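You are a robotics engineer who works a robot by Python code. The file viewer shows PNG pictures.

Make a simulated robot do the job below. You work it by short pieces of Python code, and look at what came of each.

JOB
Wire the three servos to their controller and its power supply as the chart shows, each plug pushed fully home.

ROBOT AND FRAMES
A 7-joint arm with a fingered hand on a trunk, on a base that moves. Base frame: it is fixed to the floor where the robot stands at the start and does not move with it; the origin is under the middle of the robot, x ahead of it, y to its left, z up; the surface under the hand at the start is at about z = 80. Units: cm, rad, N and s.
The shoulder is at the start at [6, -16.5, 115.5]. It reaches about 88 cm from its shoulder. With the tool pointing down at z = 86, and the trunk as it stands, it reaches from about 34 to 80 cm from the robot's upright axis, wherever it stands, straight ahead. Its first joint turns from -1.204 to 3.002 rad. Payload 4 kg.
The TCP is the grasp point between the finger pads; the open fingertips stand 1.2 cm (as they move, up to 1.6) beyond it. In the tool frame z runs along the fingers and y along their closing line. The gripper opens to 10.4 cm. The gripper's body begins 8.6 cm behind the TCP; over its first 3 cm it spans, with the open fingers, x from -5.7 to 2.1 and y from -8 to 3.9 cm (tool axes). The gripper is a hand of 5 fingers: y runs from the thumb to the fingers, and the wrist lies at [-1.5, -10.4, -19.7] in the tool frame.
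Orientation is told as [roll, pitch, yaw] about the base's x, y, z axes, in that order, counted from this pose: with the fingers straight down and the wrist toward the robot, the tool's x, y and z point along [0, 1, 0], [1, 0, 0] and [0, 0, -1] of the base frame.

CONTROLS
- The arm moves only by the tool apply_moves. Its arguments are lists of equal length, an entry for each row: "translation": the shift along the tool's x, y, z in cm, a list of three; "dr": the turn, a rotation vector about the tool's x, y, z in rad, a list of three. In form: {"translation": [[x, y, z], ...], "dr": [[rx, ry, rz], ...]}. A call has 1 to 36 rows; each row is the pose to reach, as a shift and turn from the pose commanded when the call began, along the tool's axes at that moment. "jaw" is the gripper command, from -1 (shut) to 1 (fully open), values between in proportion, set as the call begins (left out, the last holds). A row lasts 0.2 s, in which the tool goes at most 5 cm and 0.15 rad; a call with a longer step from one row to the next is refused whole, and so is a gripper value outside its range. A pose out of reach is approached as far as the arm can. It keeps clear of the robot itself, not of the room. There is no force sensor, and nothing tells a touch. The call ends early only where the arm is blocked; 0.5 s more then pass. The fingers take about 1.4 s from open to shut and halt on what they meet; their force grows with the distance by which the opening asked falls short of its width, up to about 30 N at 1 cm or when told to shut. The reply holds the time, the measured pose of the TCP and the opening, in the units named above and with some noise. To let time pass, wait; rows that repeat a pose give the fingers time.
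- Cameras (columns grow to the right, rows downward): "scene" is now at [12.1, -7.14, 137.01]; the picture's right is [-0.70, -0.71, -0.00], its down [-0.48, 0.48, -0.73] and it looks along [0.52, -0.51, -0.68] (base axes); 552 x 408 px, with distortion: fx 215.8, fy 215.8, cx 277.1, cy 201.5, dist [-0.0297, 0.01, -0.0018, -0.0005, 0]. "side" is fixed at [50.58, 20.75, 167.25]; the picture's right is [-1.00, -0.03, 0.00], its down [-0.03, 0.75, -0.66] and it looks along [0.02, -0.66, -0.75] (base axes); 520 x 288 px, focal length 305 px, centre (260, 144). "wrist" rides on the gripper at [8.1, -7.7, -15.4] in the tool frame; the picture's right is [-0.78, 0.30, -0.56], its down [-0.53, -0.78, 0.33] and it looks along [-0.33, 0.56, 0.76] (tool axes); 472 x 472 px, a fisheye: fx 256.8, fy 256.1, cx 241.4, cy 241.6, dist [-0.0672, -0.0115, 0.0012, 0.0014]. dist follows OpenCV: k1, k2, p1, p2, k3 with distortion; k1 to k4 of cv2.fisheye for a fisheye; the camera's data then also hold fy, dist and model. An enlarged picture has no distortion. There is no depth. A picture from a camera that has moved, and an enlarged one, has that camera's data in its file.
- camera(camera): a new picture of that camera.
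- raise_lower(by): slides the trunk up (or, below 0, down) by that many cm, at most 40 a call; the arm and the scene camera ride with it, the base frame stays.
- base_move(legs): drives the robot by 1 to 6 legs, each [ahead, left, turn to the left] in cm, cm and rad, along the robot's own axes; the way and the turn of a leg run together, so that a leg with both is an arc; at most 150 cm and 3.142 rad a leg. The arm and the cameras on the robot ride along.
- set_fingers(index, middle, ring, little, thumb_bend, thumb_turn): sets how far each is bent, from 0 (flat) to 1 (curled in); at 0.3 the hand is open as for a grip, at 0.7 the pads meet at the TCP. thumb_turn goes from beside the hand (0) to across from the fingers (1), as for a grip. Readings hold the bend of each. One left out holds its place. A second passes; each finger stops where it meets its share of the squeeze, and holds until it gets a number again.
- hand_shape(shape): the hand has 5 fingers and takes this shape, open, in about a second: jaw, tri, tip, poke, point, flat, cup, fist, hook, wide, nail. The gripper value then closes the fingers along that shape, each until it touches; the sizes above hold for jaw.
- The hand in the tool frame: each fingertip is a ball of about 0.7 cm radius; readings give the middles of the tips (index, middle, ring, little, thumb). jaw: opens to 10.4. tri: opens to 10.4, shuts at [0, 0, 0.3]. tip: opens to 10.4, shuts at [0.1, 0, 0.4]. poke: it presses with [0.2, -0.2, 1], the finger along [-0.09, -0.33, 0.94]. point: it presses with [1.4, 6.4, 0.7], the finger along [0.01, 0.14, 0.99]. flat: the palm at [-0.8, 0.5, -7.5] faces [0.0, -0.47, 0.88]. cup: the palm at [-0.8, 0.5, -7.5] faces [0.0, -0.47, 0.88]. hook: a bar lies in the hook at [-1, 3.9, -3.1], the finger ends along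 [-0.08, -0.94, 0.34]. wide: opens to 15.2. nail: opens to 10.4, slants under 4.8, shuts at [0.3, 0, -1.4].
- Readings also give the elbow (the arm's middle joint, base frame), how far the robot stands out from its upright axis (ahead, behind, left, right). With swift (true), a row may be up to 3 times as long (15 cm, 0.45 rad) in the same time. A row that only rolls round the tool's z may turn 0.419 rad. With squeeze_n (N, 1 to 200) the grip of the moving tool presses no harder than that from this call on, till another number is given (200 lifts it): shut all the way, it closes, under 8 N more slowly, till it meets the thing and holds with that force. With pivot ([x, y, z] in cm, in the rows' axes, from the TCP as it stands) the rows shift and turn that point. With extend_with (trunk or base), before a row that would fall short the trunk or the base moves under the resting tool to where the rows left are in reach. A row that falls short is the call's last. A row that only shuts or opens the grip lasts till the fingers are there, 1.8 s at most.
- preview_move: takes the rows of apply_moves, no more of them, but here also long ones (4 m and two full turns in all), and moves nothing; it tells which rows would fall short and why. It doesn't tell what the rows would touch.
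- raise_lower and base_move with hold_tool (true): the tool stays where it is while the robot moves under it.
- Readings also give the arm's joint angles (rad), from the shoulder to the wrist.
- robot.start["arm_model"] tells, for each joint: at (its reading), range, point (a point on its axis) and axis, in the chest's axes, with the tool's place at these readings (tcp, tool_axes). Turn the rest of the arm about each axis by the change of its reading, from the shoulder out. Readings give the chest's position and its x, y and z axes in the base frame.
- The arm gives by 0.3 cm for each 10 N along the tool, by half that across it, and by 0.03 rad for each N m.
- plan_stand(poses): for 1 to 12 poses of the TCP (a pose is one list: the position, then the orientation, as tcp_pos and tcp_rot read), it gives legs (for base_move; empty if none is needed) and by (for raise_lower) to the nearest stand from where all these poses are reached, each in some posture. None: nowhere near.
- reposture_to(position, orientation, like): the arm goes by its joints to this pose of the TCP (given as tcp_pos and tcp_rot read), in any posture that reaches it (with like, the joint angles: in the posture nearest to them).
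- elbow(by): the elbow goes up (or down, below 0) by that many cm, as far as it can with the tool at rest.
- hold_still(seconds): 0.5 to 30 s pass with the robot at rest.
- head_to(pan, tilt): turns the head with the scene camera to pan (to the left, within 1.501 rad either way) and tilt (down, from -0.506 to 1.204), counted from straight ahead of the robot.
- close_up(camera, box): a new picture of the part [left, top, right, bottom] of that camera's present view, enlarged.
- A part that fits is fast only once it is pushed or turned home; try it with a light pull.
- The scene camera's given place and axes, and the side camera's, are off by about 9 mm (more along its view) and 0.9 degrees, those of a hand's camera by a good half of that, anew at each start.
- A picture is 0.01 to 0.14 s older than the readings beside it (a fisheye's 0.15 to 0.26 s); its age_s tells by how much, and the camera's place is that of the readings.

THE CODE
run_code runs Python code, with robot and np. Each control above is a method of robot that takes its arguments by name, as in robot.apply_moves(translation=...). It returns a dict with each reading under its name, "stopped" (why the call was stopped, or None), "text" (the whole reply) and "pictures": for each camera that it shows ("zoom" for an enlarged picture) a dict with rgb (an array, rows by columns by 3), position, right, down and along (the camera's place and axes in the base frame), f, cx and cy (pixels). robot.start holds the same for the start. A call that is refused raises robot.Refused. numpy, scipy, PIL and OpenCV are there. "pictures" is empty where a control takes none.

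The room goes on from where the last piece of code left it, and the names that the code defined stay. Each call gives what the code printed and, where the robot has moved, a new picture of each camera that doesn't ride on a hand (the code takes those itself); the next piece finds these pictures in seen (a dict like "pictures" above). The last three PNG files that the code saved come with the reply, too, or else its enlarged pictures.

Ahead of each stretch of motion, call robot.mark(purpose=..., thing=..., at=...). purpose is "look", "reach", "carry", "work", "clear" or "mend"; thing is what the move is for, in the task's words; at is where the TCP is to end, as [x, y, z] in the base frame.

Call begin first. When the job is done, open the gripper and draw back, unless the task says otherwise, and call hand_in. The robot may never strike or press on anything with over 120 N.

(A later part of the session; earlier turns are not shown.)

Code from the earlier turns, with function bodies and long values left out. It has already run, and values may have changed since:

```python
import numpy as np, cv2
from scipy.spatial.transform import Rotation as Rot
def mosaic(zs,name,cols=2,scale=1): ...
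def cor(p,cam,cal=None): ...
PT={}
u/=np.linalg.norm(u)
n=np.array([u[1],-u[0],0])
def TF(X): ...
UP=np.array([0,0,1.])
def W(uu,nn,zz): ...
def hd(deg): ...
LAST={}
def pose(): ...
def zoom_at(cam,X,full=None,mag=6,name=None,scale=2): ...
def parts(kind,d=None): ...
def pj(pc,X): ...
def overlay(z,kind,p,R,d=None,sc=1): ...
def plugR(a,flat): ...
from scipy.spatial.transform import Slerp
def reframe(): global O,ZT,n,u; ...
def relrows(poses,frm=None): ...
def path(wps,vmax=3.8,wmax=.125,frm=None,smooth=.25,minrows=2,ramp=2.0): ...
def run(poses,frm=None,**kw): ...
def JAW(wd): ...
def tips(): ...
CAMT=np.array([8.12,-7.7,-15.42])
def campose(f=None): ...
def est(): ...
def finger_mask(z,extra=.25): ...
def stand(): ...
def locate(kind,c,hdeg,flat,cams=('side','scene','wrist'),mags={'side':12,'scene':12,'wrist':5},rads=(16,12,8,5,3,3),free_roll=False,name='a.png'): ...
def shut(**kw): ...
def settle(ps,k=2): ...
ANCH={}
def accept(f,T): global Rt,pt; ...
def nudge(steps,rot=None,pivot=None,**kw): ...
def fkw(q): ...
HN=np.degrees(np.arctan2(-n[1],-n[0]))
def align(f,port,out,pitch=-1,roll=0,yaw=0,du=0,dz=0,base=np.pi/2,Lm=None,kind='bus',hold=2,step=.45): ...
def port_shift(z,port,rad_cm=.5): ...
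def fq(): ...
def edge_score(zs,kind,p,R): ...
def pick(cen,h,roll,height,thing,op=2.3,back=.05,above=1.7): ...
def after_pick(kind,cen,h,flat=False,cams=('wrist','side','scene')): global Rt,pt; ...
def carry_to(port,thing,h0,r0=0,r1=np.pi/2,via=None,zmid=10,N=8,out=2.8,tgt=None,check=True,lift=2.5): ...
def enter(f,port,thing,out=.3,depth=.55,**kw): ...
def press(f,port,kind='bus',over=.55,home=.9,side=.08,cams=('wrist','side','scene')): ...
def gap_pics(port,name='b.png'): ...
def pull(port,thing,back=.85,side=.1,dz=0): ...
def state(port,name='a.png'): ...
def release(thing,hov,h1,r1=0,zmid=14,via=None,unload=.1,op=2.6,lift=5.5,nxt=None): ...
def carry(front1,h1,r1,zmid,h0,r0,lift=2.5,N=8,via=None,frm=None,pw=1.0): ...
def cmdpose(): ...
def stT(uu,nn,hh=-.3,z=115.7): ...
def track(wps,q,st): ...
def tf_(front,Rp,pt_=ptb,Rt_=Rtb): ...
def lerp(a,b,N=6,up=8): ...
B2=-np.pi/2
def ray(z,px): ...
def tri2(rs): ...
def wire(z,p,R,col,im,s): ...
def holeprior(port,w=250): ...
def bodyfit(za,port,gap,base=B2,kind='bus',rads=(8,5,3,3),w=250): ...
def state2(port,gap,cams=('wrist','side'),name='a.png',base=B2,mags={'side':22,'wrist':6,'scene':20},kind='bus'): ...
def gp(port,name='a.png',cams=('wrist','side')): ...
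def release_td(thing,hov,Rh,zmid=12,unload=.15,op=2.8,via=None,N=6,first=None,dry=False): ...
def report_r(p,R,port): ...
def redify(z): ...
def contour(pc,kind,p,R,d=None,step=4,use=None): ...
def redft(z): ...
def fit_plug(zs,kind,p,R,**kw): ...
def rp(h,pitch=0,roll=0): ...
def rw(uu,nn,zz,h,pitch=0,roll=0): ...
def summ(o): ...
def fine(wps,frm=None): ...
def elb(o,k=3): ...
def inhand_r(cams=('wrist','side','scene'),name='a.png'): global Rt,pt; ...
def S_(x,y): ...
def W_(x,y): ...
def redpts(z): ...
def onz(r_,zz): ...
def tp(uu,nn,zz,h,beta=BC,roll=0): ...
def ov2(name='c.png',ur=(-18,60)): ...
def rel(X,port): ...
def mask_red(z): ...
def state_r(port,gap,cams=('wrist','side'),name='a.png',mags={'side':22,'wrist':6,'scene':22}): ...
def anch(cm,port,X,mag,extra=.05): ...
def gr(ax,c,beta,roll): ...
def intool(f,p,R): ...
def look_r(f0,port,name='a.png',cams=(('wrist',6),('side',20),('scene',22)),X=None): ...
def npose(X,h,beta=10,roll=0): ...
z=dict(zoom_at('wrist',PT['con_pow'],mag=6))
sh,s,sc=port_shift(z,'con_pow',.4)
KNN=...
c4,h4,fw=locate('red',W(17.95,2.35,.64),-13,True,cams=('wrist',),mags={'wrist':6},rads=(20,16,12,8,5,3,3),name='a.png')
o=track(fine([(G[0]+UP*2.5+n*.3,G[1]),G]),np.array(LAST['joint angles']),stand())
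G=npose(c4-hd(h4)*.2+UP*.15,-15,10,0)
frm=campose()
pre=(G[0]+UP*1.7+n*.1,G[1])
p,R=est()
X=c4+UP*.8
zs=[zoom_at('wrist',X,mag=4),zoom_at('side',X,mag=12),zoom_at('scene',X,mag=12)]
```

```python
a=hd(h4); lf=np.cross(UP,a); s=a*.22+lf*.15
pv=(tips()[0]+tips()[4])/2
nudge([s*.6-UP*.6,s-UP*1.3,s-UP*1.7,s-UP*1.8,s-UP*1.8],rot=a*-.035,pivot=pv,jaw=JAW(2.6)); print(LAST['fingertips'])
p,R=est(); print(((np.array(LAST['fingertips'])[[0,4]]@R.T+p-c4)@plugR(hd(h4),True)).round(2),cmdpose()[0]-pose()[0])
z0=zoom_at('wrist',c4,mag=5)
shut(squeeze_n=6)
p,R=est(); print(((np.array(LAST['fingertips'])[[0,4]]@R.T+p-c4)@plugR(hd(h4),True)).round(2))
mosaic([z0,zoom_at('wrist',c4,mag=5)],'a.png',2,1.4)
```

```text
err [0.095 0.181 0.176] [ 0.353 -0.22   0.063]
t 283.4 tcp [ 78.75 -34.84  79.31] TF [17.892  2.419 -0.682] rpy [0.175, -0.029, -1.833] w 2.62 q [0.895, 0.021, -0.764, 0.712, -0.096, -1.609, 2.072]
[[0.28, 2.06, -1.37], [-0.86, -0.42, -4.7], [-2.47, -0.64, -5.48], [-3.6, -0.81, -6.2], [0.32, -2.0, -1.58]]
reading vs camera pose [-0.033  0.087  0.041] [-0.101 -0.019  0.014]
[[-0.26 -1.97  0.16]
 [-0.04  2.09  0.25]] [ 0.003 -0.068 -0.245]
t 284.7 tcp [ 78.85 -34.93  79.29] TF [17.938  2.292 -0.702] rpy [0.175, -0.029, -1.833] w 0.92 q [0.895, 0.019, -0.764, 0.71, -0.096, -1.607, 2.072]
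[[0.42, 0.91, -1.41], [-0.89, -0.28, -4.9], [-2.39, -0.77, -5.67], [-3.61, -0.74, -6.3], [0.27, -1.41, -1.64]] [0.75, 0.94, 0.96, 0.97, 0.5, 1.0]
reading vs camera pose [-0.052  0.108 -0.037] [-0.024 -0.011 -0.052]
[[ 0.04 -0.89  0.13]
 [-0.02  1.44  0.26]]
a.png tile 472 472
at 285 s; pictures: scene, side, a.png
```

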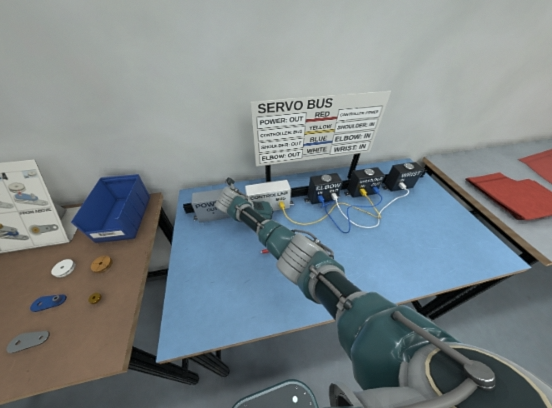

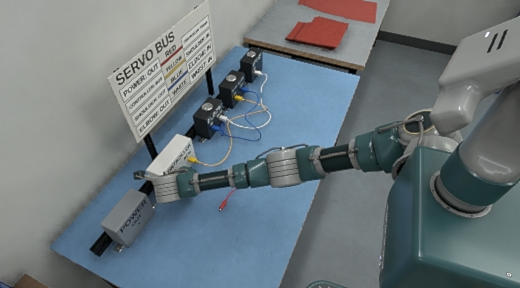

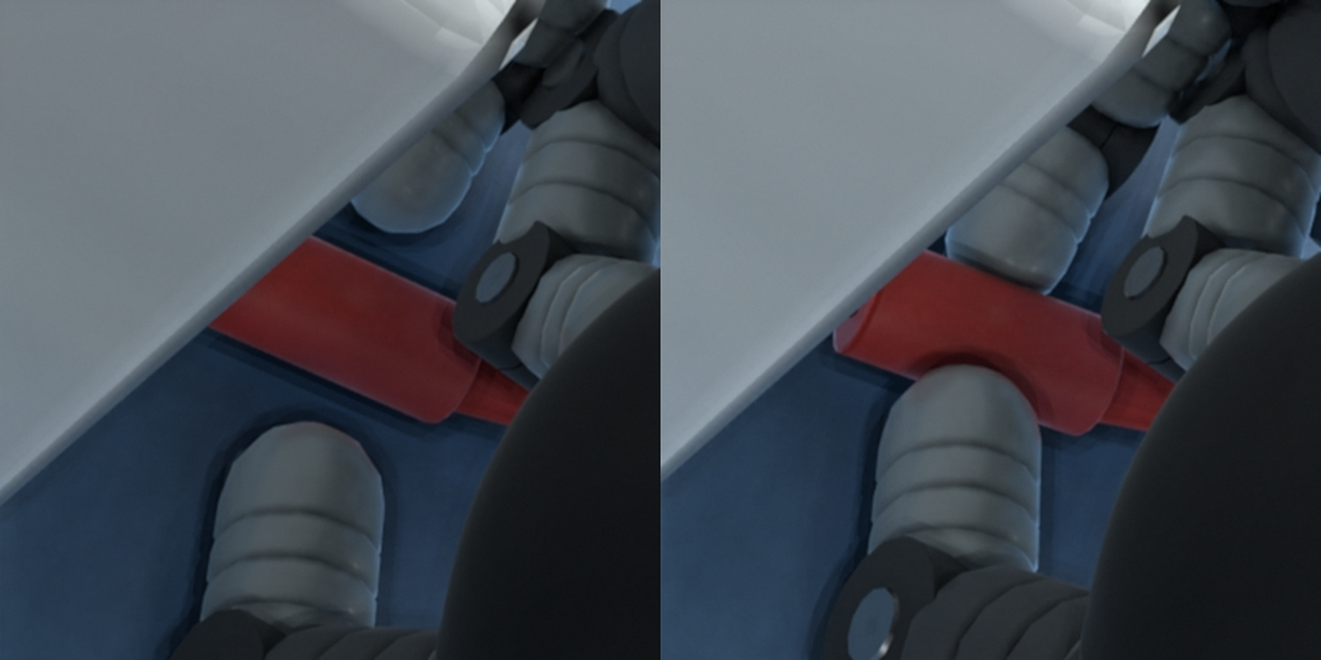

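```python
frm=cmdpose(); p,R=campose()
z=finger_mask(zoom_at('wrist',c4,mag=6),.05); pt=R.T@(c4+a*1.38+lf*.3-p); Rt=R.T@plugR(hd(h4+3),True); print(pt,Rt[:,0])
tg=npose(W(17.4,7.2,4.7),HN-3,11,40)
wps=[(frm[0]+UP*1.0+n*.2,frm[1]),npose(W(17.6,4.5,3.3),-19,10,14),tg]
ps=path(wps,frm=frm,vmax=1.2,wmax=.11,smooth=.2); r=robot.preview_move(**relrows(ps,frm)); print(len(ps)); assert 'every row is in reach' in r['text']
robot.mark(purpose='carry',thing='red plug to CONTROLLER POWER',at=[float(v) for v in tg[0]])
run(settle(ps,3),frm=frm); print(LAST['fingertips'],'elbow',TF(LAST['elbow']))
p,R=campose(); f0=dict(p=p+R@pt,R=R@Rt)
f,T=look_r(f0,'con_pow',cams=(('wrist',3.6),('side',14),('scene',14)),X=PT['con_pow']+n*4)
```

```text
[ 1.7   -0.307 -1.104] [ 0.98  -0.106  0.17 ]
10
err [0.025 0.084 0.071] [0.012 0.042 0.014]
t 287.5 tcp [ 74.88 -31.65  83.45] TF [16.406  7.209  3.458] rpy [0.191, 0.698, -2.012] w 0.69 q [0.635, 0.251, -0.393, 1.328, 0.41, -1.686, 2.143]
[[0.28, 1.06, -1.25], [-0.79, -0.3, -5.54], [-2.45, -0.65, -6.16], [-3.61, -0.69, -6.74], [0.29, -1.4, -1.48]] elbow [31.662 42.164 18.008]
wrist only: tips [[-1.53, 1.15, 0.02], [-1.36, -1.3, 0.25]] pt [ 1.679 -0.216 -0.969] axis [ 0.98  -0.082  0.183] 0.18 46
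   wrist [-0.   -0.07] 0.72   side [ 0.02 -0.01] 0.84   scene [-0.03 -0.01] 0.86
tip vs port: right -0.19 out 4.81 up 0.15 | yaw(left+) 0.0 pitch(up+) 1.7
  gap 5.76 0.42 71 tips [[-1.5, 1.3, -0.1], [-1.39, -1.16, 0.13]]
a.png tile 552 472
at 288 s; pictures: scene, side, a.png
```

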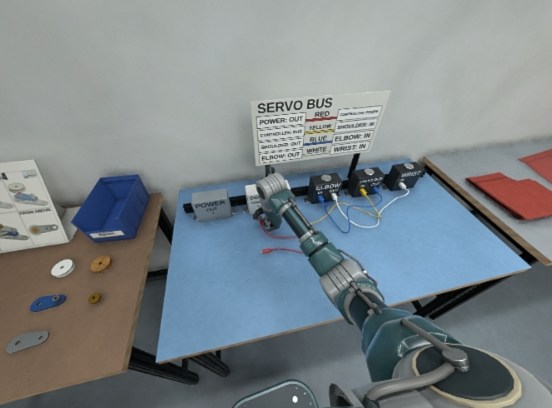

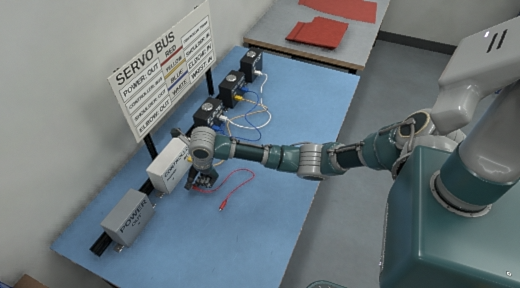

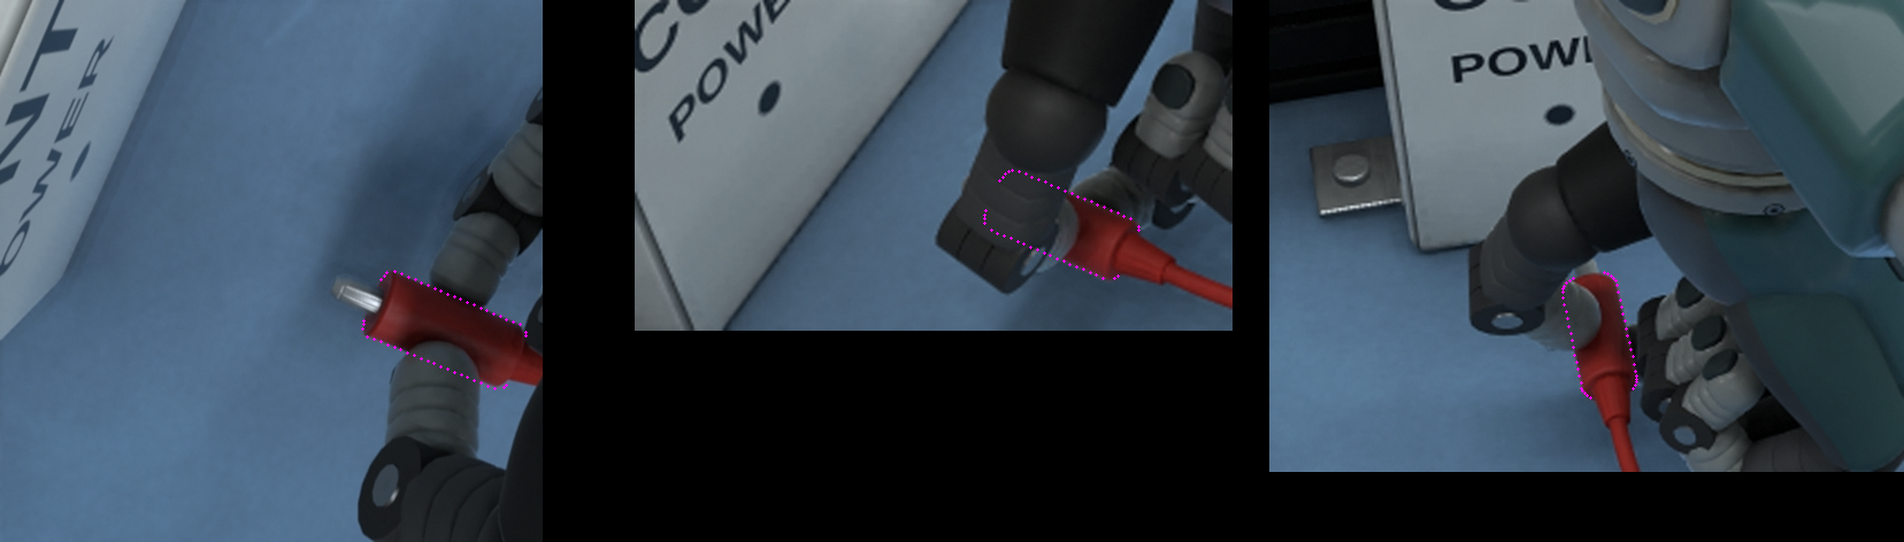

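```python
accept(f,T)
ps,frm=align(f,'con_pow',.35,kind='red',pitch=0,base=B2,step=1.0)
robot.mark(purpose='carry',thing='red plug to CONTROLLER POWER',at=[float(v) for v in ps[-1][0]])
run(settle(ps,3),frm=frm,squeeze_n=12); print(LAST['fingertips'])
def look2(port,guess,name='a.png',cams=(('wrist',5),('side',20),('scene',22)),use=(1,2),pr=None):
    X=PT[port]+n*1.8; za=[]
    for cm,m in cams:
        z=dict(zoom_at(cm,X,mag=m)); pc=cor(z,cm); sc=pc['f']/((PT[port]-pc['position'])@pc['along']); sh=ANCH.get((cm,port),np.zeros(2))*sc
        if cm!='wrist':
            s1,s,_=port_shift(z,port,.15); print('  ',cm,np.round(s1/sc,2),round(s,2),end='')
            if s>.5: sh=s1
        z['cx']+=sh[0]; z['cy']+=sh[1]; z['mask']=None; za.append(z)
    print()
    f=fit_red([za[i] for i in use],guess[0],guess[1],pr); report_r(f['p'],f['R'],port); print('  gap',round((f['p']-PT[port])@n,2),'rms',round(f['rms'],2),f['n'],f['sd'].round(3))
    mosaic([overlay(z,'red',f['p'],f['R']) for z in za],name,len(za),1.15 if len(za)>2 else 1.5); return f,za
def nonred_mask(z,p,R):
    """mask the places where the model's body is covered by something that isn't red"""
    pc=cor(z,z['cam']); a=z['rgb'].astype(float); red=(a[...,0]-(a[...,1]+a[...,2])/2>14).astype(np.uint8); sc=pc['f']/((p-pc['position'])@pc['along'])
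    m=np.zeros_like(red); cv2.fillConvexPoly(m,cv2.convexHull(pj(pc,parts('red')[0]@R.T+p).astype(np.int32)),1); k=max(3,int(.16*sc)); ker=cv2.getStructuringElement(cv2.MORPH_ELLIPSE,(2*k+1,2*k+1))
    occ=cv2.erode(m,ker)&(1-red); return cv2.dilate(occ,cv2.getStructuringElement(cv2.MORPH_ELLIPSE,(4*k+1,4*k+1)))
def fit_red(zs,p,R,pr=None):
    p0,R0=p.copy(),R.copy()
    prior=lambda pp,RR:[RR[2,1]*50]+list((pp-p0)*4)+list((RR[:,0]-R0[:,0])*15)+(pr(pp,RR) if pr else [])
    for rads in ((14,10,6),(5,3,3)):
        for z in zs: z['mask']=nonred_mask(z,p,R)
        f=fit_plug(zs,'red',p,R,prior=prior,rads=rads,multi=(0,)); p,R=f['p'],f['R']
    return f
p,R=est(); f,za=look2('con_pow',(p+R@pt,R@Rt)); report_r(p+R@pt,R@Rt,'con_pow')
```

```text
correction [ 0.19 -0.15] [ 0.65   1.589 -0.005]
err [ 0.063 -0.168 -0.035] [-0.369  0.037  0.012]
t 289.2 tcp [ 78.97 -33.67  83.34] TF [16.726  2.658  3.348] rpy [0.155, 0.69, -2.035] w 0.7 q [0.789, 0.199, -0.398, 1.047, 0.408, -1.614, 2.063]
[[0.28, 1.06, -1.25], [-0.83, -0.29, -5.69], [-2.5, -0.54, -6.4], [-3.71, -0.62, -6.97], [0.29, -1.27, -1.56]]
reading vs camera pose [-0.16  -0.018 -0.03 ] [0.047 0.06  0.055]
   side [0.   0.01] 0.5   scene [-0.03  0.  ] 0.38
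tip vs port: right -0.04 out 0.43 up -0.05 | yaw(left+) 1.4 pitch(up+) -0.5
  gap 1.38 rms 0.25 72 [0.013 0.013 0.034 0.019 0.015 0.006]
a.png tile 552 472
tip vs port: right 0.05 out 0.32 up -0.02 | yaw(left+) 0.1 pitch(up+) -0.1
at 289 s; pictures: scene, side, a.png
```

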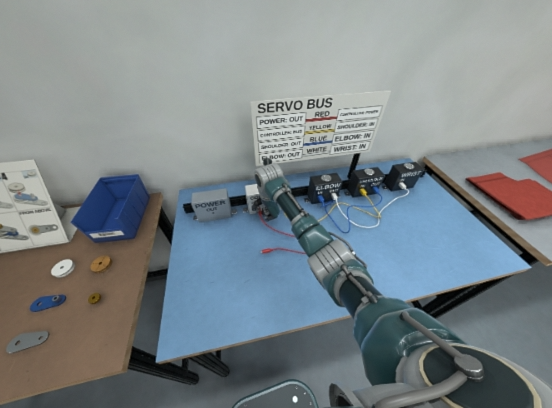

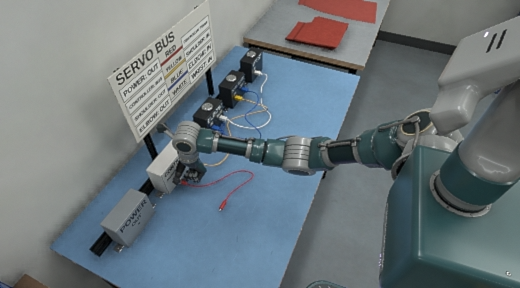

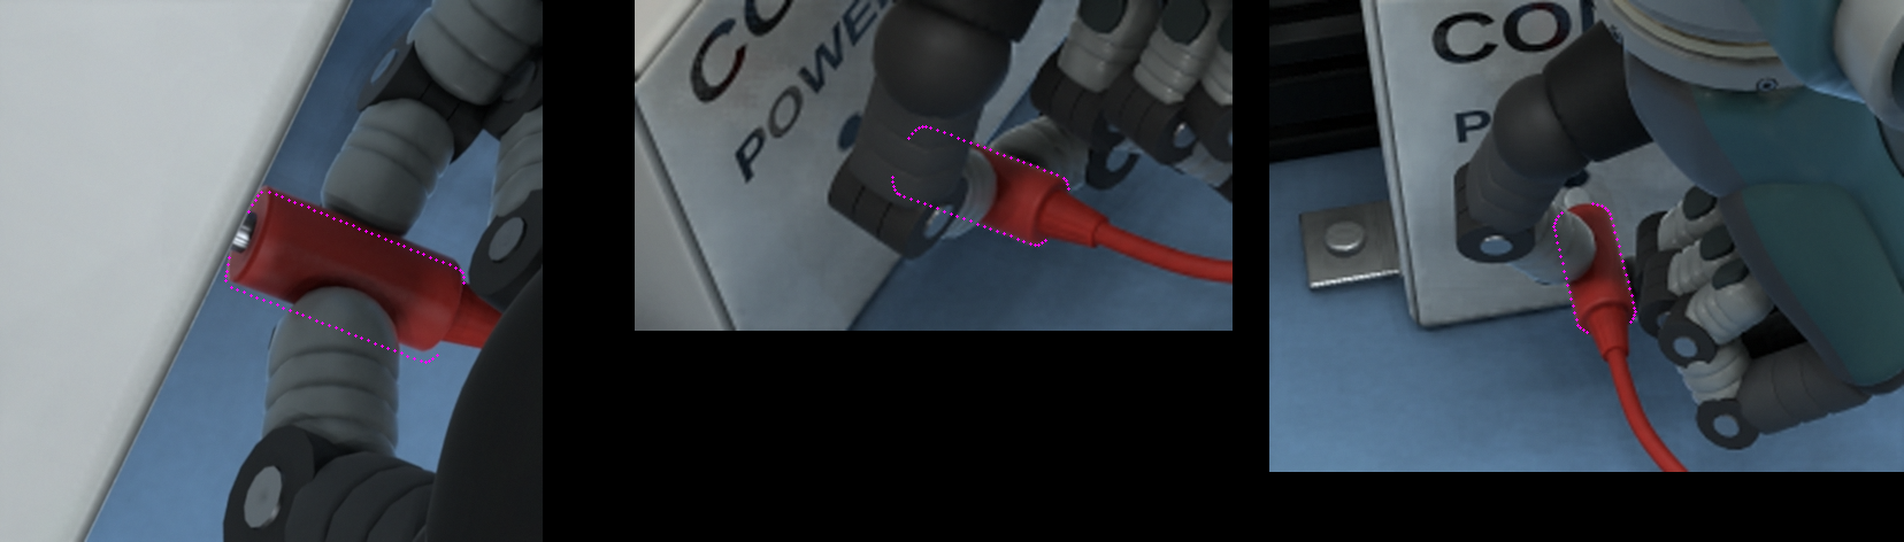

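```python
robot.mark(purpose='work',thing='red plug into CONTROLLER POWER',at=[float(v) for v in pose()[0]-n*1.35])
c=u*.02+UP*.04
nudge([c-n*.2,c-n*.45,c-n*.7,c-n*.92,c-n*.92,c-n*.92],squeeze_n=18); print(fq())
f,za=look2('con_pow',(PT['con_pow']+n*.6,f['R']),pr=holeprior('con_pow',30))
```

```text
err [-0.314  0.037  0.06 ] [0.193 0.002 0.016]
t 290.9 tcp [ 79.5  -34.    83.44] TF [16.831  2.043  3.448] rpy [0.153, 0.693, -2.036] w 0.52 q [0.82, 0.188, -0.398, 0.984, 0.407, -1.59, 2.047]
tcp n 2.04 / 1.86 chest n 70.97 scene n 56.80 tips [[0.39, 0.86, -1.33], [0.16, -1.31, -1.58]]
   side [-0.02  0.02] 0.01   scene [-0.02 -0.03] 0.31
tip vs port: right -0.02 out -0.34 up -0.03 | yaw(left+) 3.4 pitch(up+) 1.0
  gap 0.61 rms 0.31 69 [0.013 0.011 0.023 0.019 0.012 0.005]
a.png tile 552 472
at 291 s; pictures: scene, side, a.png
```

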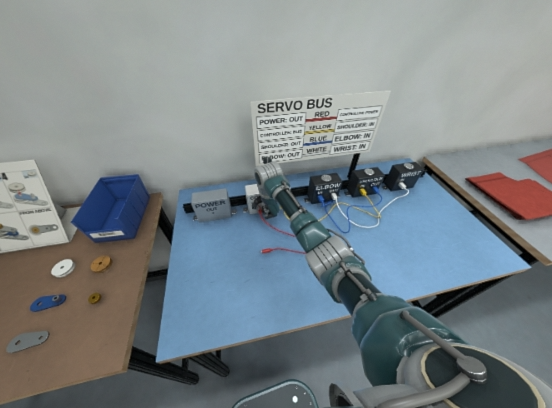

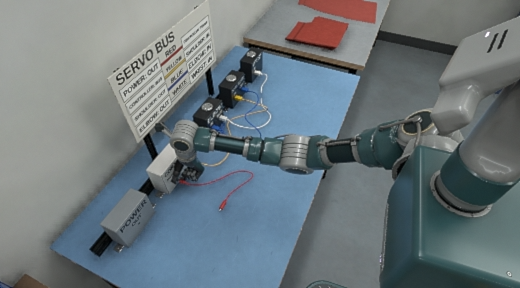

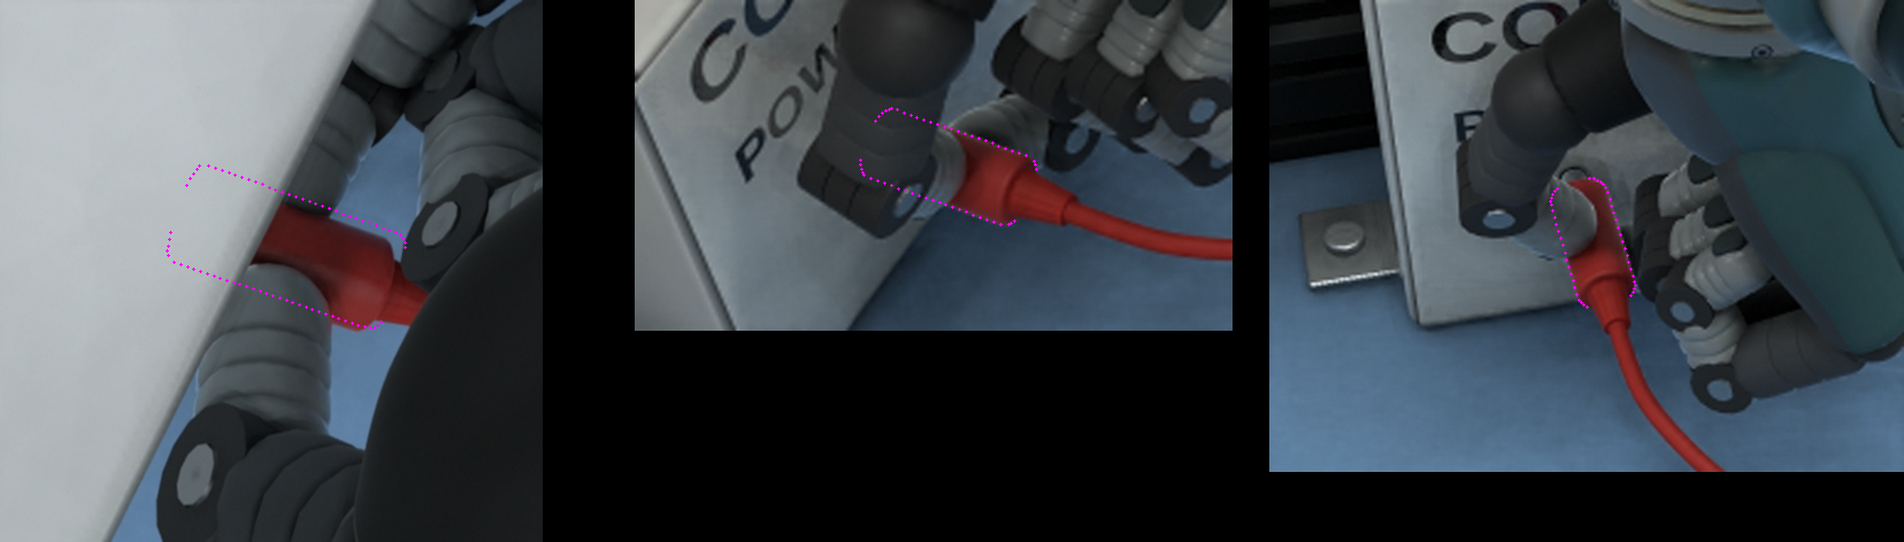

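```python
c=-u*.3+UP*.16
nudge([c*.6,c-n*.2,c-n*.42,c-n*.55,c-n*.55,c-n*.55],squeeze_n=26); print(fq())
f,za=look2('con_pow',(PT['con_pow']+n*.35,rp(HN+1)),pr=holeprior('con_pow',30))
```

```text
err [-0.173  0.101 -0.24 ] [-0.014  0.353 -0.088]
t 292.2 tcp [ 79.95 -33.83  83.36] TF [16.503  1.691  3.368] rpy [0.146, 0.69, -2.042] w 0.46 q [0.836, 0.178, -0.398, 0.951, 0.403, -1.583, 2.044]
tcp n 1.69 / 1.73 chest n 71.07 scene n 56.96 tips [[0.39, 0.86, -1.33], [0.22, -1.18, -1.56]]
   side [0.02 0.04] 0.02   scene [-0.04 -0.02] 0.19
tip vs port: right -0.01 out -0.57 up -0.03 | yaw(left+) -1.5 pitch(up+) 0.3
  gap 0.38 rms 0.3 72 [0.014 0.01  0.024 0.018 0.013 0.005]
a.png tile 552 472
at 292 s; pictures: scene, side, a.png
```

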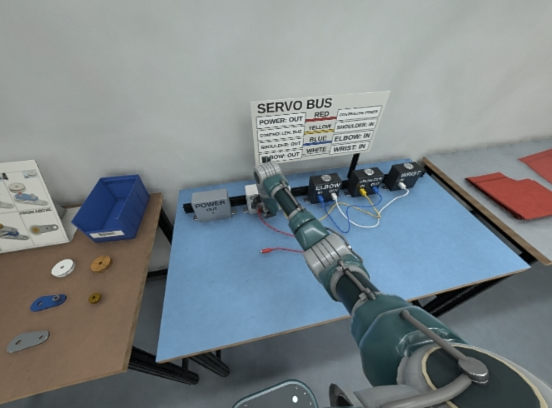

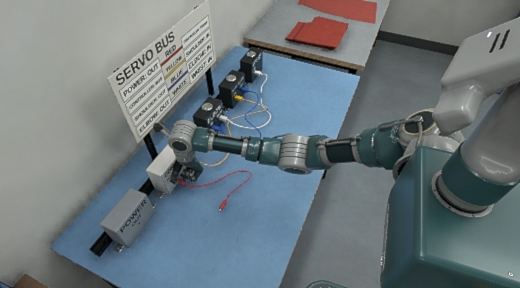

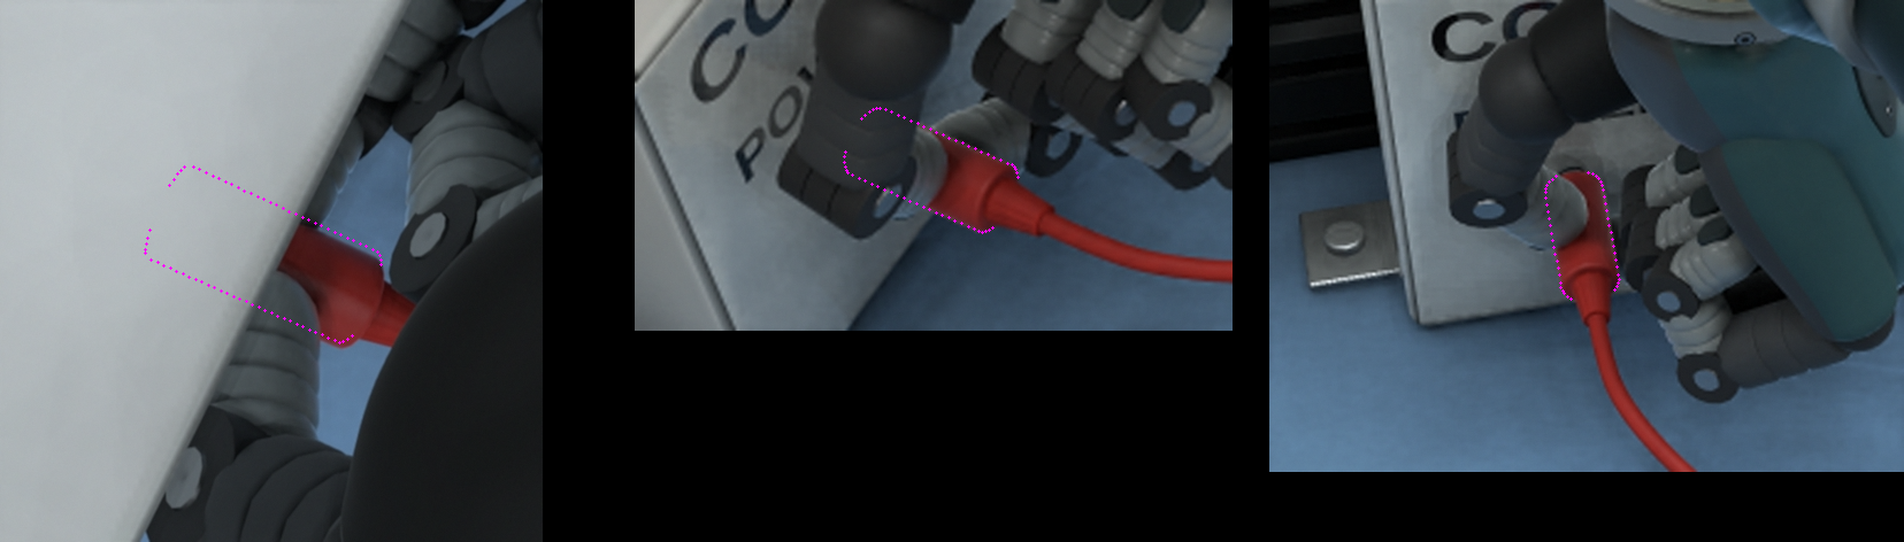

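```python
c=u*.06
nudge([c-n*.15,c-n*.32,c-n*.45,c-n*.45,c-n*.45],squeeze_n=200); print(fq())
f,za=look2('con_pow',(PT['con_pow']+n*.2,rp(HN)),pr=holeprior('con_pow',30))
```

```text
err [0.016 0.026 0.09 ] [-0.04  -0.079  0.042]
t 293.3 tcp [ 80.36 -34.03  83.45] TF [16.533  1.235  3.458] rpy [0.148, 0.69, -2.04] w 0.41 q [0.853, 0.171, -0.4, 0.918, 0.401, -1.569, 2.035]
tcp n 1.24 / 1.33 chest n 71.08 scene n 56.98 tips [[0.39, 0.86, -1.33], [0.22, -1.18, -1.56]]
   side [-0. -0.] 0.02   scene [ 0.09 -0.17] 0.11
tip vs port: right -0.01 out -1.00 up -0.03 | yaw(left+) -0.6 pitch(up+) 0.2
  gap -0.05 rms 0.33 71 [0.014 0.011 0.027 0.019 0.014 0.005]
a.png tile 552 472
at 293 s; pictures: scene, side, a.png
```

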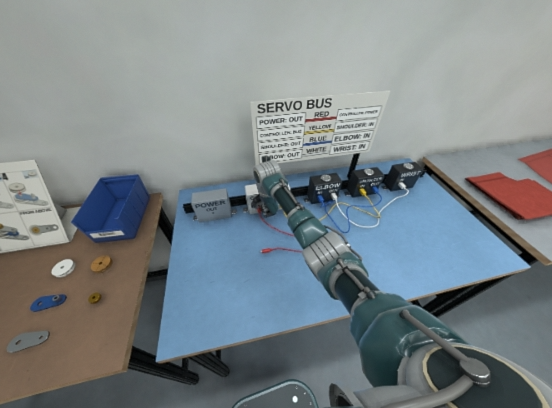

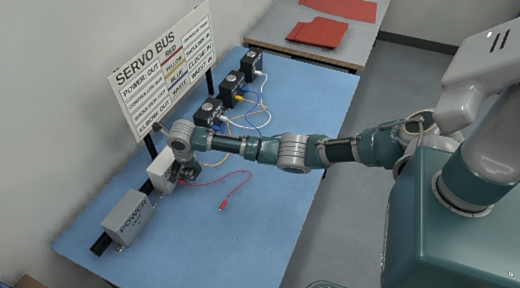

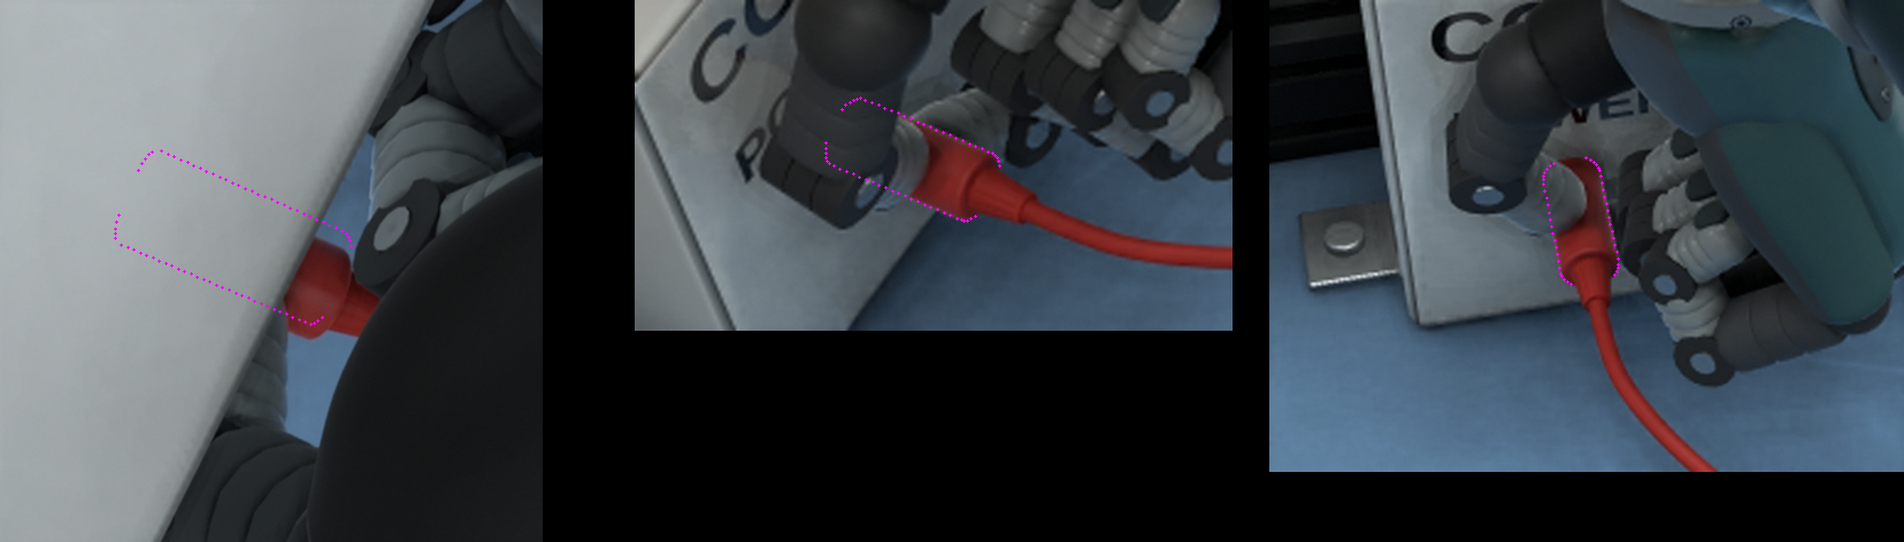

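```python
c=u*.1-UP*.05
nudge([-n*.12,-n*.2,-n*.2,c*.5+n*.25,c+n*.6,c+n*.7,c+n*.7,c+n*.7]); print(fq())
f,za=look2('con_pow',(PT['con_pow']+n*.05,rp(HN)),pr=holeprior('con_pow',30))
c5,h5,f5=locate('red',W(17,18,.64),68,True,cams=('side','scene'),mags={'side':14,'scene':18},rads=(20,16,12,8,5,3,3),name='b.png')
```

```text
err [ 0.456 -0.023  0.1  ] [ 0.086 -0.339  0.124]
t 295.2 tcp [ 80.13 -33.88  83.5 ] TF [16.481  1.505  3.508] rpy [0.154, 0.694, -2.034] w 0.4 q [0.831, 0.182, -0.394, 0.967, 0.403, -1.585, 2.04]
tcp n 1.51 / 1.52 chest n 70.71 scene n 56.57 tips [[0.45, 0.84, -1.25], [0.37, -1.23, -1.49]]
   side [ 0.01 -0.05] 0.03   scene [ 0.11 -0.17] 0.11
tip vs port: right 0.01 out -1.00 up -0.07 | yaw(left+) -1.9 pitch(up+) -2.1
  gap -0.05 rms 0.31 69 [0.014 0.01  0.026 0.018 0.014 0.005]
a.png tile 552 472
centre [ 64.5   -28.099  80.698] TF [17.051 18.16   0.705] heading 67.9 pitch -0.0 roll 0.0 rms 0.52 136
b.png tile 552 411
at 295 s; pictures: scene, side, a.png, b.png
```

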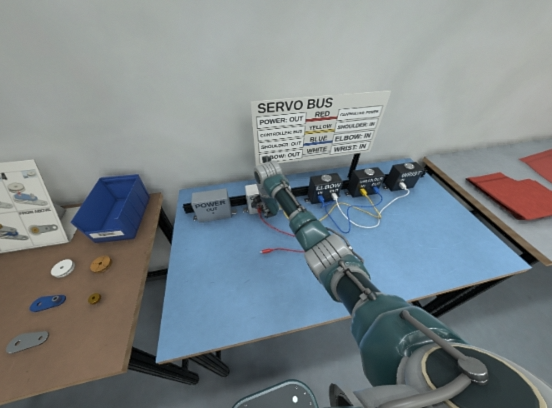

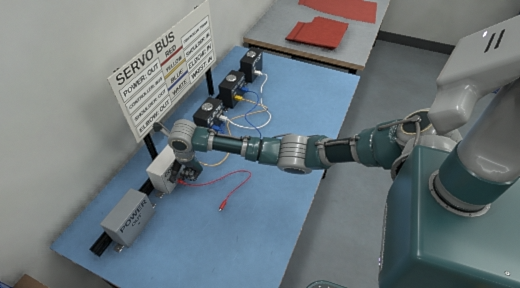

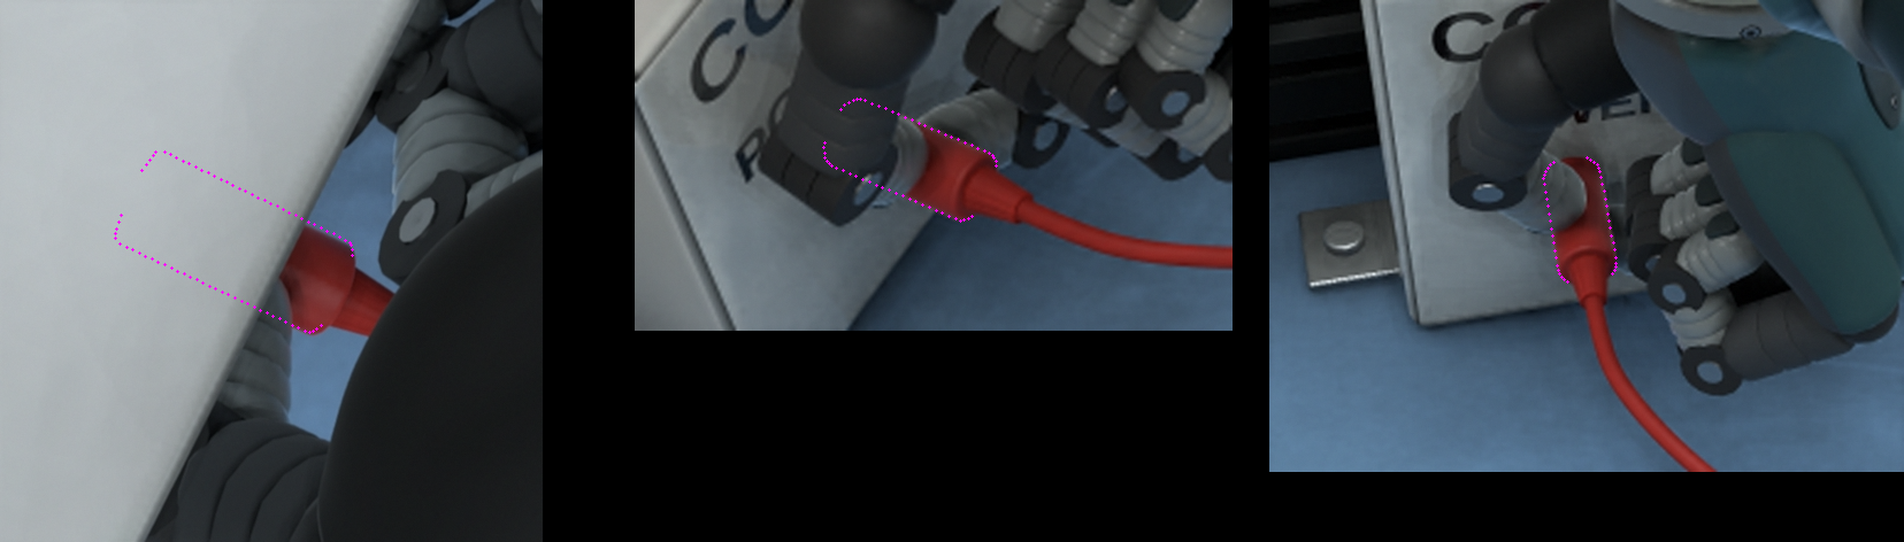

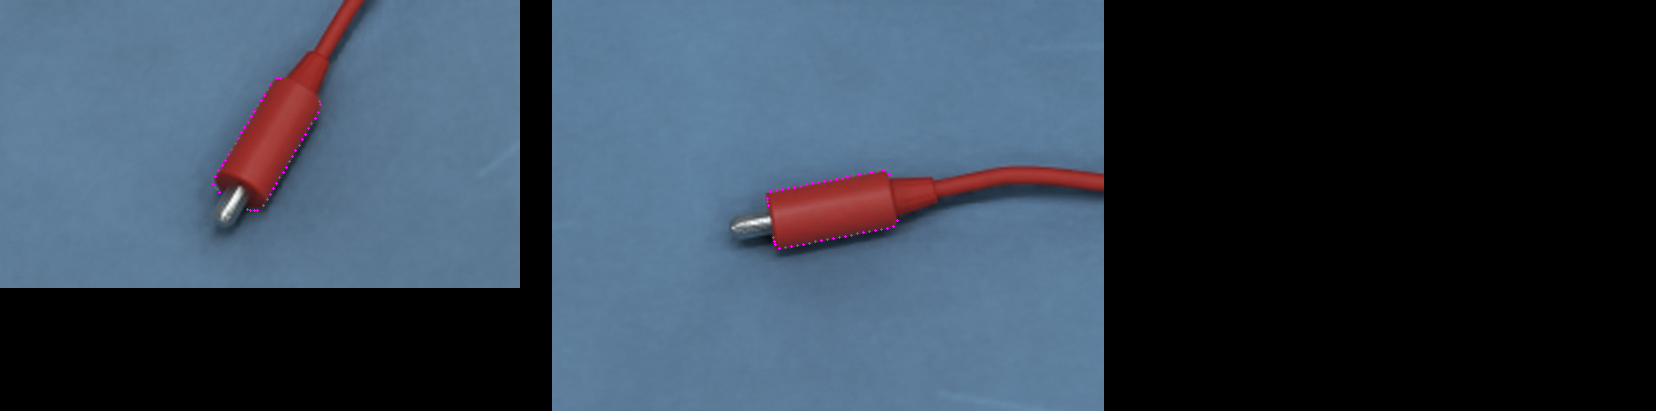

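```python
c5[2]=ZT+.64
G5=npose(c5-hd(h5)*.15+UP*.15,h5,10,0); p,R=pose()
out1=(p-n*.1-R[:,2]*2.2+n*.5,R); out2=(p-R[:,2]*4+n*3.5,R); hv=(G5[0]+UP*2.5,G5[1]); sl=Slerp([0,1],Rot.from_matrix([R,hv[1]]))
mid=[(out2[0]*(1-t)+hv[0]*t+UP*2*np.sin(np.pi*t),sl(t).as_matrix()) for t in (.25,.5,.75)]
qn=np.array(LAST['joint angles']); o=track(fine([out1,out2]+mid+[hv,G5]),qn,stand()); print(summ(o)); elb(o)
for rl in (40,48):
  car=[(G5[0]+UP*2,G5[1]),npose(W(10,16,4.5),45,10,10),npose(W(3,12,5),5,10,25),npose(W(0,7.2,4.7),HN-2,11,rl),npose(W(0,1,4.55),HN-2,11,rl)]
  for st_,nm in ((stand(),'here'),(stT(0,70,-.3,123.65),'u0'),(stT(-4,70,-.3,123.65),'u-4')):
    d=np.r_[st_[0]-stand()[0],st_[1]-stand()[1],0]
    q_=o[-1][0] if nm=='here' else track([G5],o[-1][0],st_)[-1][0]
    o2=track(fine(car,G5),q_,st_); print(rl,nm,summ(o2),o2[-1][2].round(0))
print(robot.preview_move(**relrows([out1,out2]+mid+[hv,G5]+car))['text'][:300])
```

```text
err 0.000 margin [1.55, 0.6, 1.74, 0.65, 2.42, 0.27, 0.95] minelbow 19 last [0.4, 0.7, -0.83, 1.83, 0.33, -1.06, 1.04]
    [[30, 37, 22], [34, 41, 19], [37, 43, 19], [40, 45, 19], [43, 48, 19], [46, 49, 20], [46, 50, 20]]
40 here err 0.000 margin [1.56, 0.22, 1.74, 0.53, 2.52, 0.26, 0.78] minelbow 17 last [0.99, -0.18, -0.4, 0.57, 0.21, -1.4, 2.18] [17. 35. 27.]
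40 u0 err 0.000 margin [1.48, 0.48, 1.81, 0.63, 2.34, 0.26, 0.82] minelbow 18 last [0.85, 0.08, -0.47, 0.92, 0.37, -1.53, 2.13] [15. 36. 23.]
40 u-4 err 0.000 margin [1.47, 0.58, 1.8, 0.65, 2.26, 0.3, 0.83] minelbow 19 last [0.83, 0.18, -0.5, 0.97, 0.46, -1.53, 2.11] [14. 36. 22.]
48 here err 0.000 margin [1.56, 0.26, 1.74, 0.63, 2.52, 0.26, 0.82] minelbow 17 last [0.93, -0.14, -0.33, 0.67, 0.29, -1.37, 2.13] [18. 36. 25.]
48 u0 err 0.000 margin [1.48, 0.5, 1.81, 0.63, 2.34, 0.27, 0.86] minelbow 18 last [0.81, 0.1, -0.39, 0.95, 0.47, -1.49, 2.08] [16. 37. 22.]
48 u-4 err 0.000 margin [1.46, 0.6, 1.8, 0.65, 2.26, 0.31, 0.87] minelbow 18 last [0.8, 0.2, -0.43, 0.99, 0.56, -1.49, 2.06] [15. 37. 22.]
every row is in reach
fingertips at the last pose, as now bent (base frame): [[86.7, -19.3, 83.6], [83.8, -20.8, 87.2], [82.1, -20.2, 87.6], [80.9, -19.8, 87.9], [87.1, -18.2, 85.2]]
at 295 s; pictures: scene, side
```

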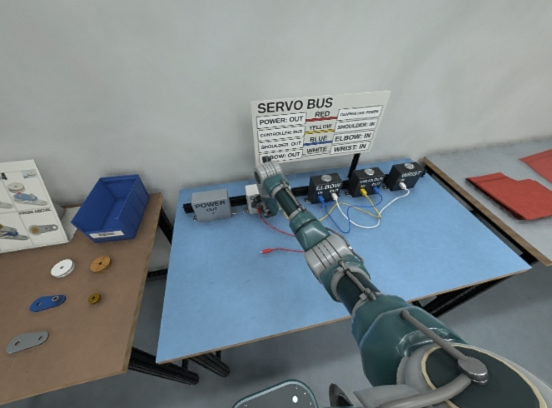

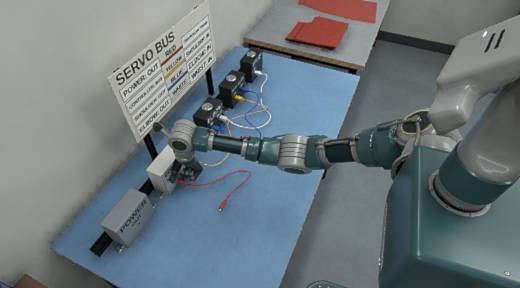

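```python
p,R=pose(); frm=(p,R); p1=p-n*.2+u*.15
ps=[(p1,R),(p1,R)]+path([(p1-R[:,2]*2.2+n*.5,R),out2]+mid+[hv],frm=(p1,R),vmax=3.4,wmax=.135,smooth=.15)
r=robot.preview_move(**relrows(ps,frm)); assert 'every row is in reach' in r['text']
robot.mark(purpose='clear',thing='red plug; on to the other red plug',at=[float(v) for v in hv[0]])
run(settle(ps),frm=frm,jaw=JAW(2.8)); print(LAST['fingertips'],'elbow',TF(LAST['elbow']))
c6,h6,fw=locate('red',c5,h5,True,cams=('wrist',),mags={'wrist':5},rads=(20,16,12,8,5,3,3),name='a.png')
p,R=campose(); print(((np.array(LAST['fingertips'])[[0,4]]@R.T+p-c6)@plugR(hd(h6),True)).round(2))
mosaic([zoom_at('side',PT['con_pow']+n*1.3+u*4,mag=11),zoom_at('scene',PT['con_pow']+n*1.3+u*4,mag=11)],'b.png',2,1.4)
```

```text
err [-0.034 -0.095 -0.065] [ 0.088 -0.159 -0.013]
t 299.5 tcp [ 64.52 -28.46  81.63] TF [17.377 18.005  1.638] rpy [0.177, -0.002, -0.386] w 2.78 q [0.433, 0.728, -0.819, 1.887, 0.361, -1.124, 1.045]
[[0.12, 2.08, -1.44], [-0.9, -0.33, -4.67], [-2.49, -0.65, -5.66], [-3.63, -0.9, -6.18], [0.27, -2.19, -1.42]] elbow [46.555 49.857 20.258]
centre [ 64.336 -27.894  80.623] TF [16.923 18.39   0.63 ] heading 67.8 pitch 0.0 roll -0.0 rms 0.19 76
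a.png tile 472 472
[[-0.6  -2.21  2.53]
 [-0.45  2.06  2.54]]
b.png tile 552 411
at 300 s; pictures: scene, side, a.png, b.png
```

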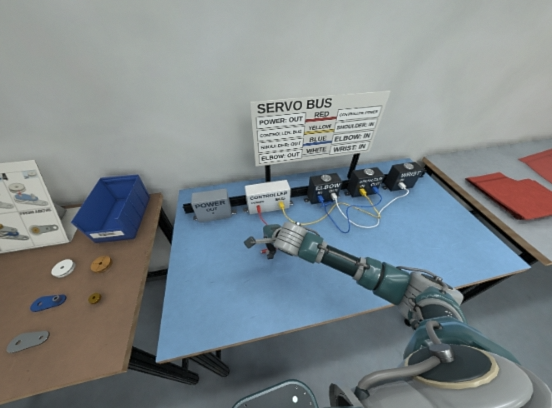

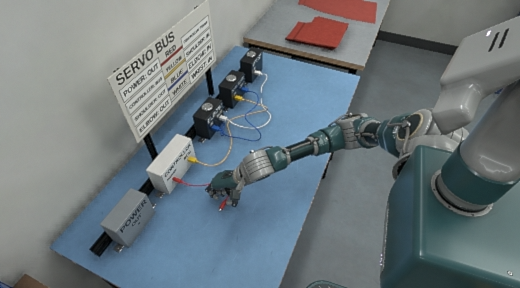

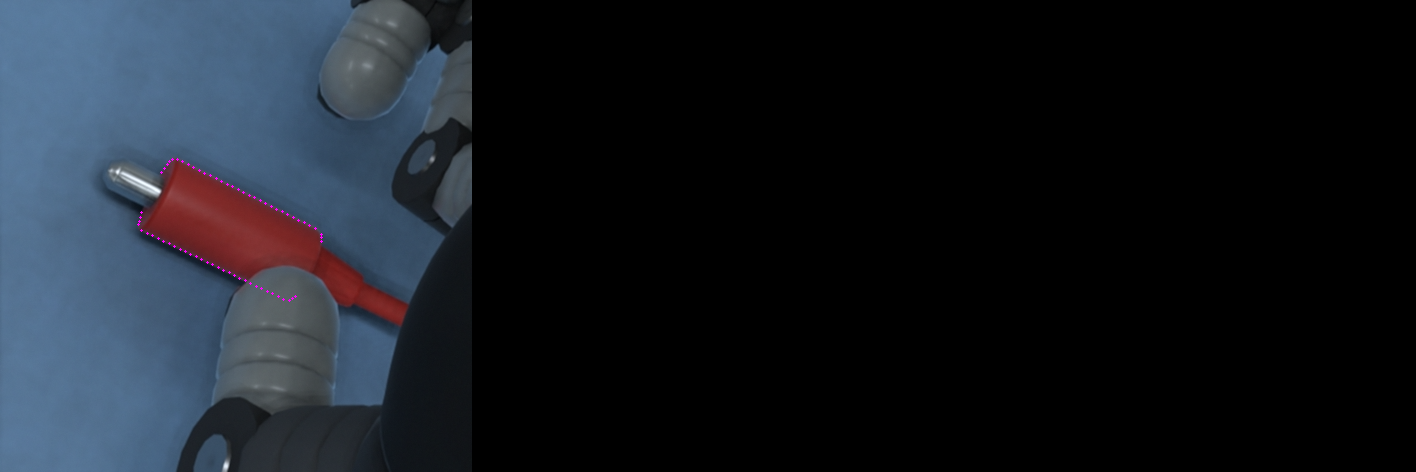

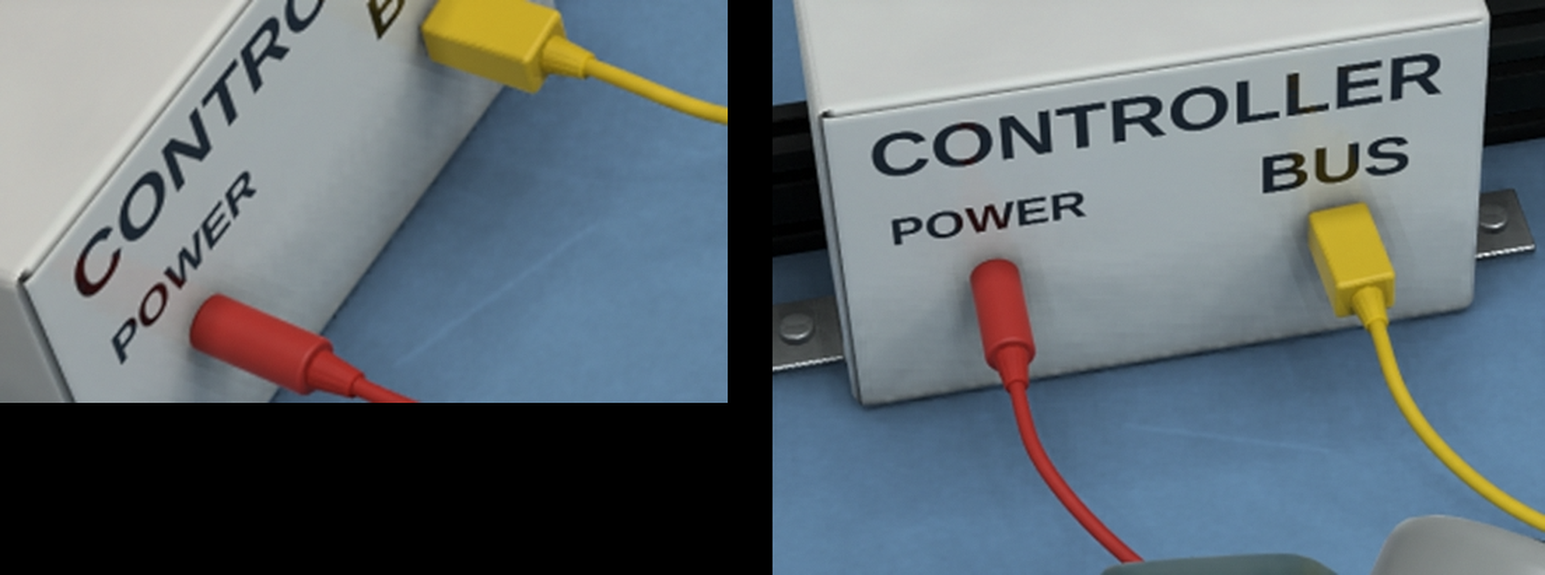

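```python
print(pose(), cmdpose())
```

```text
(array([ 64.52, -28.46,  81.63]), array([[ 0.37 ,  0.926,  0.068],
       [ 0.912, -0.376,  0.162],
       [ 0.176,  0.002, -0.984]])) (array([ 64.464, -28.331,  81.621]), array([[ 0.37 ,  0.926,  0.068],
       [ 0.912, -0.376,  0.162],
       [ 0.176,  0.002, -0.984]]))
at 300 s; pictures: scene, side
```

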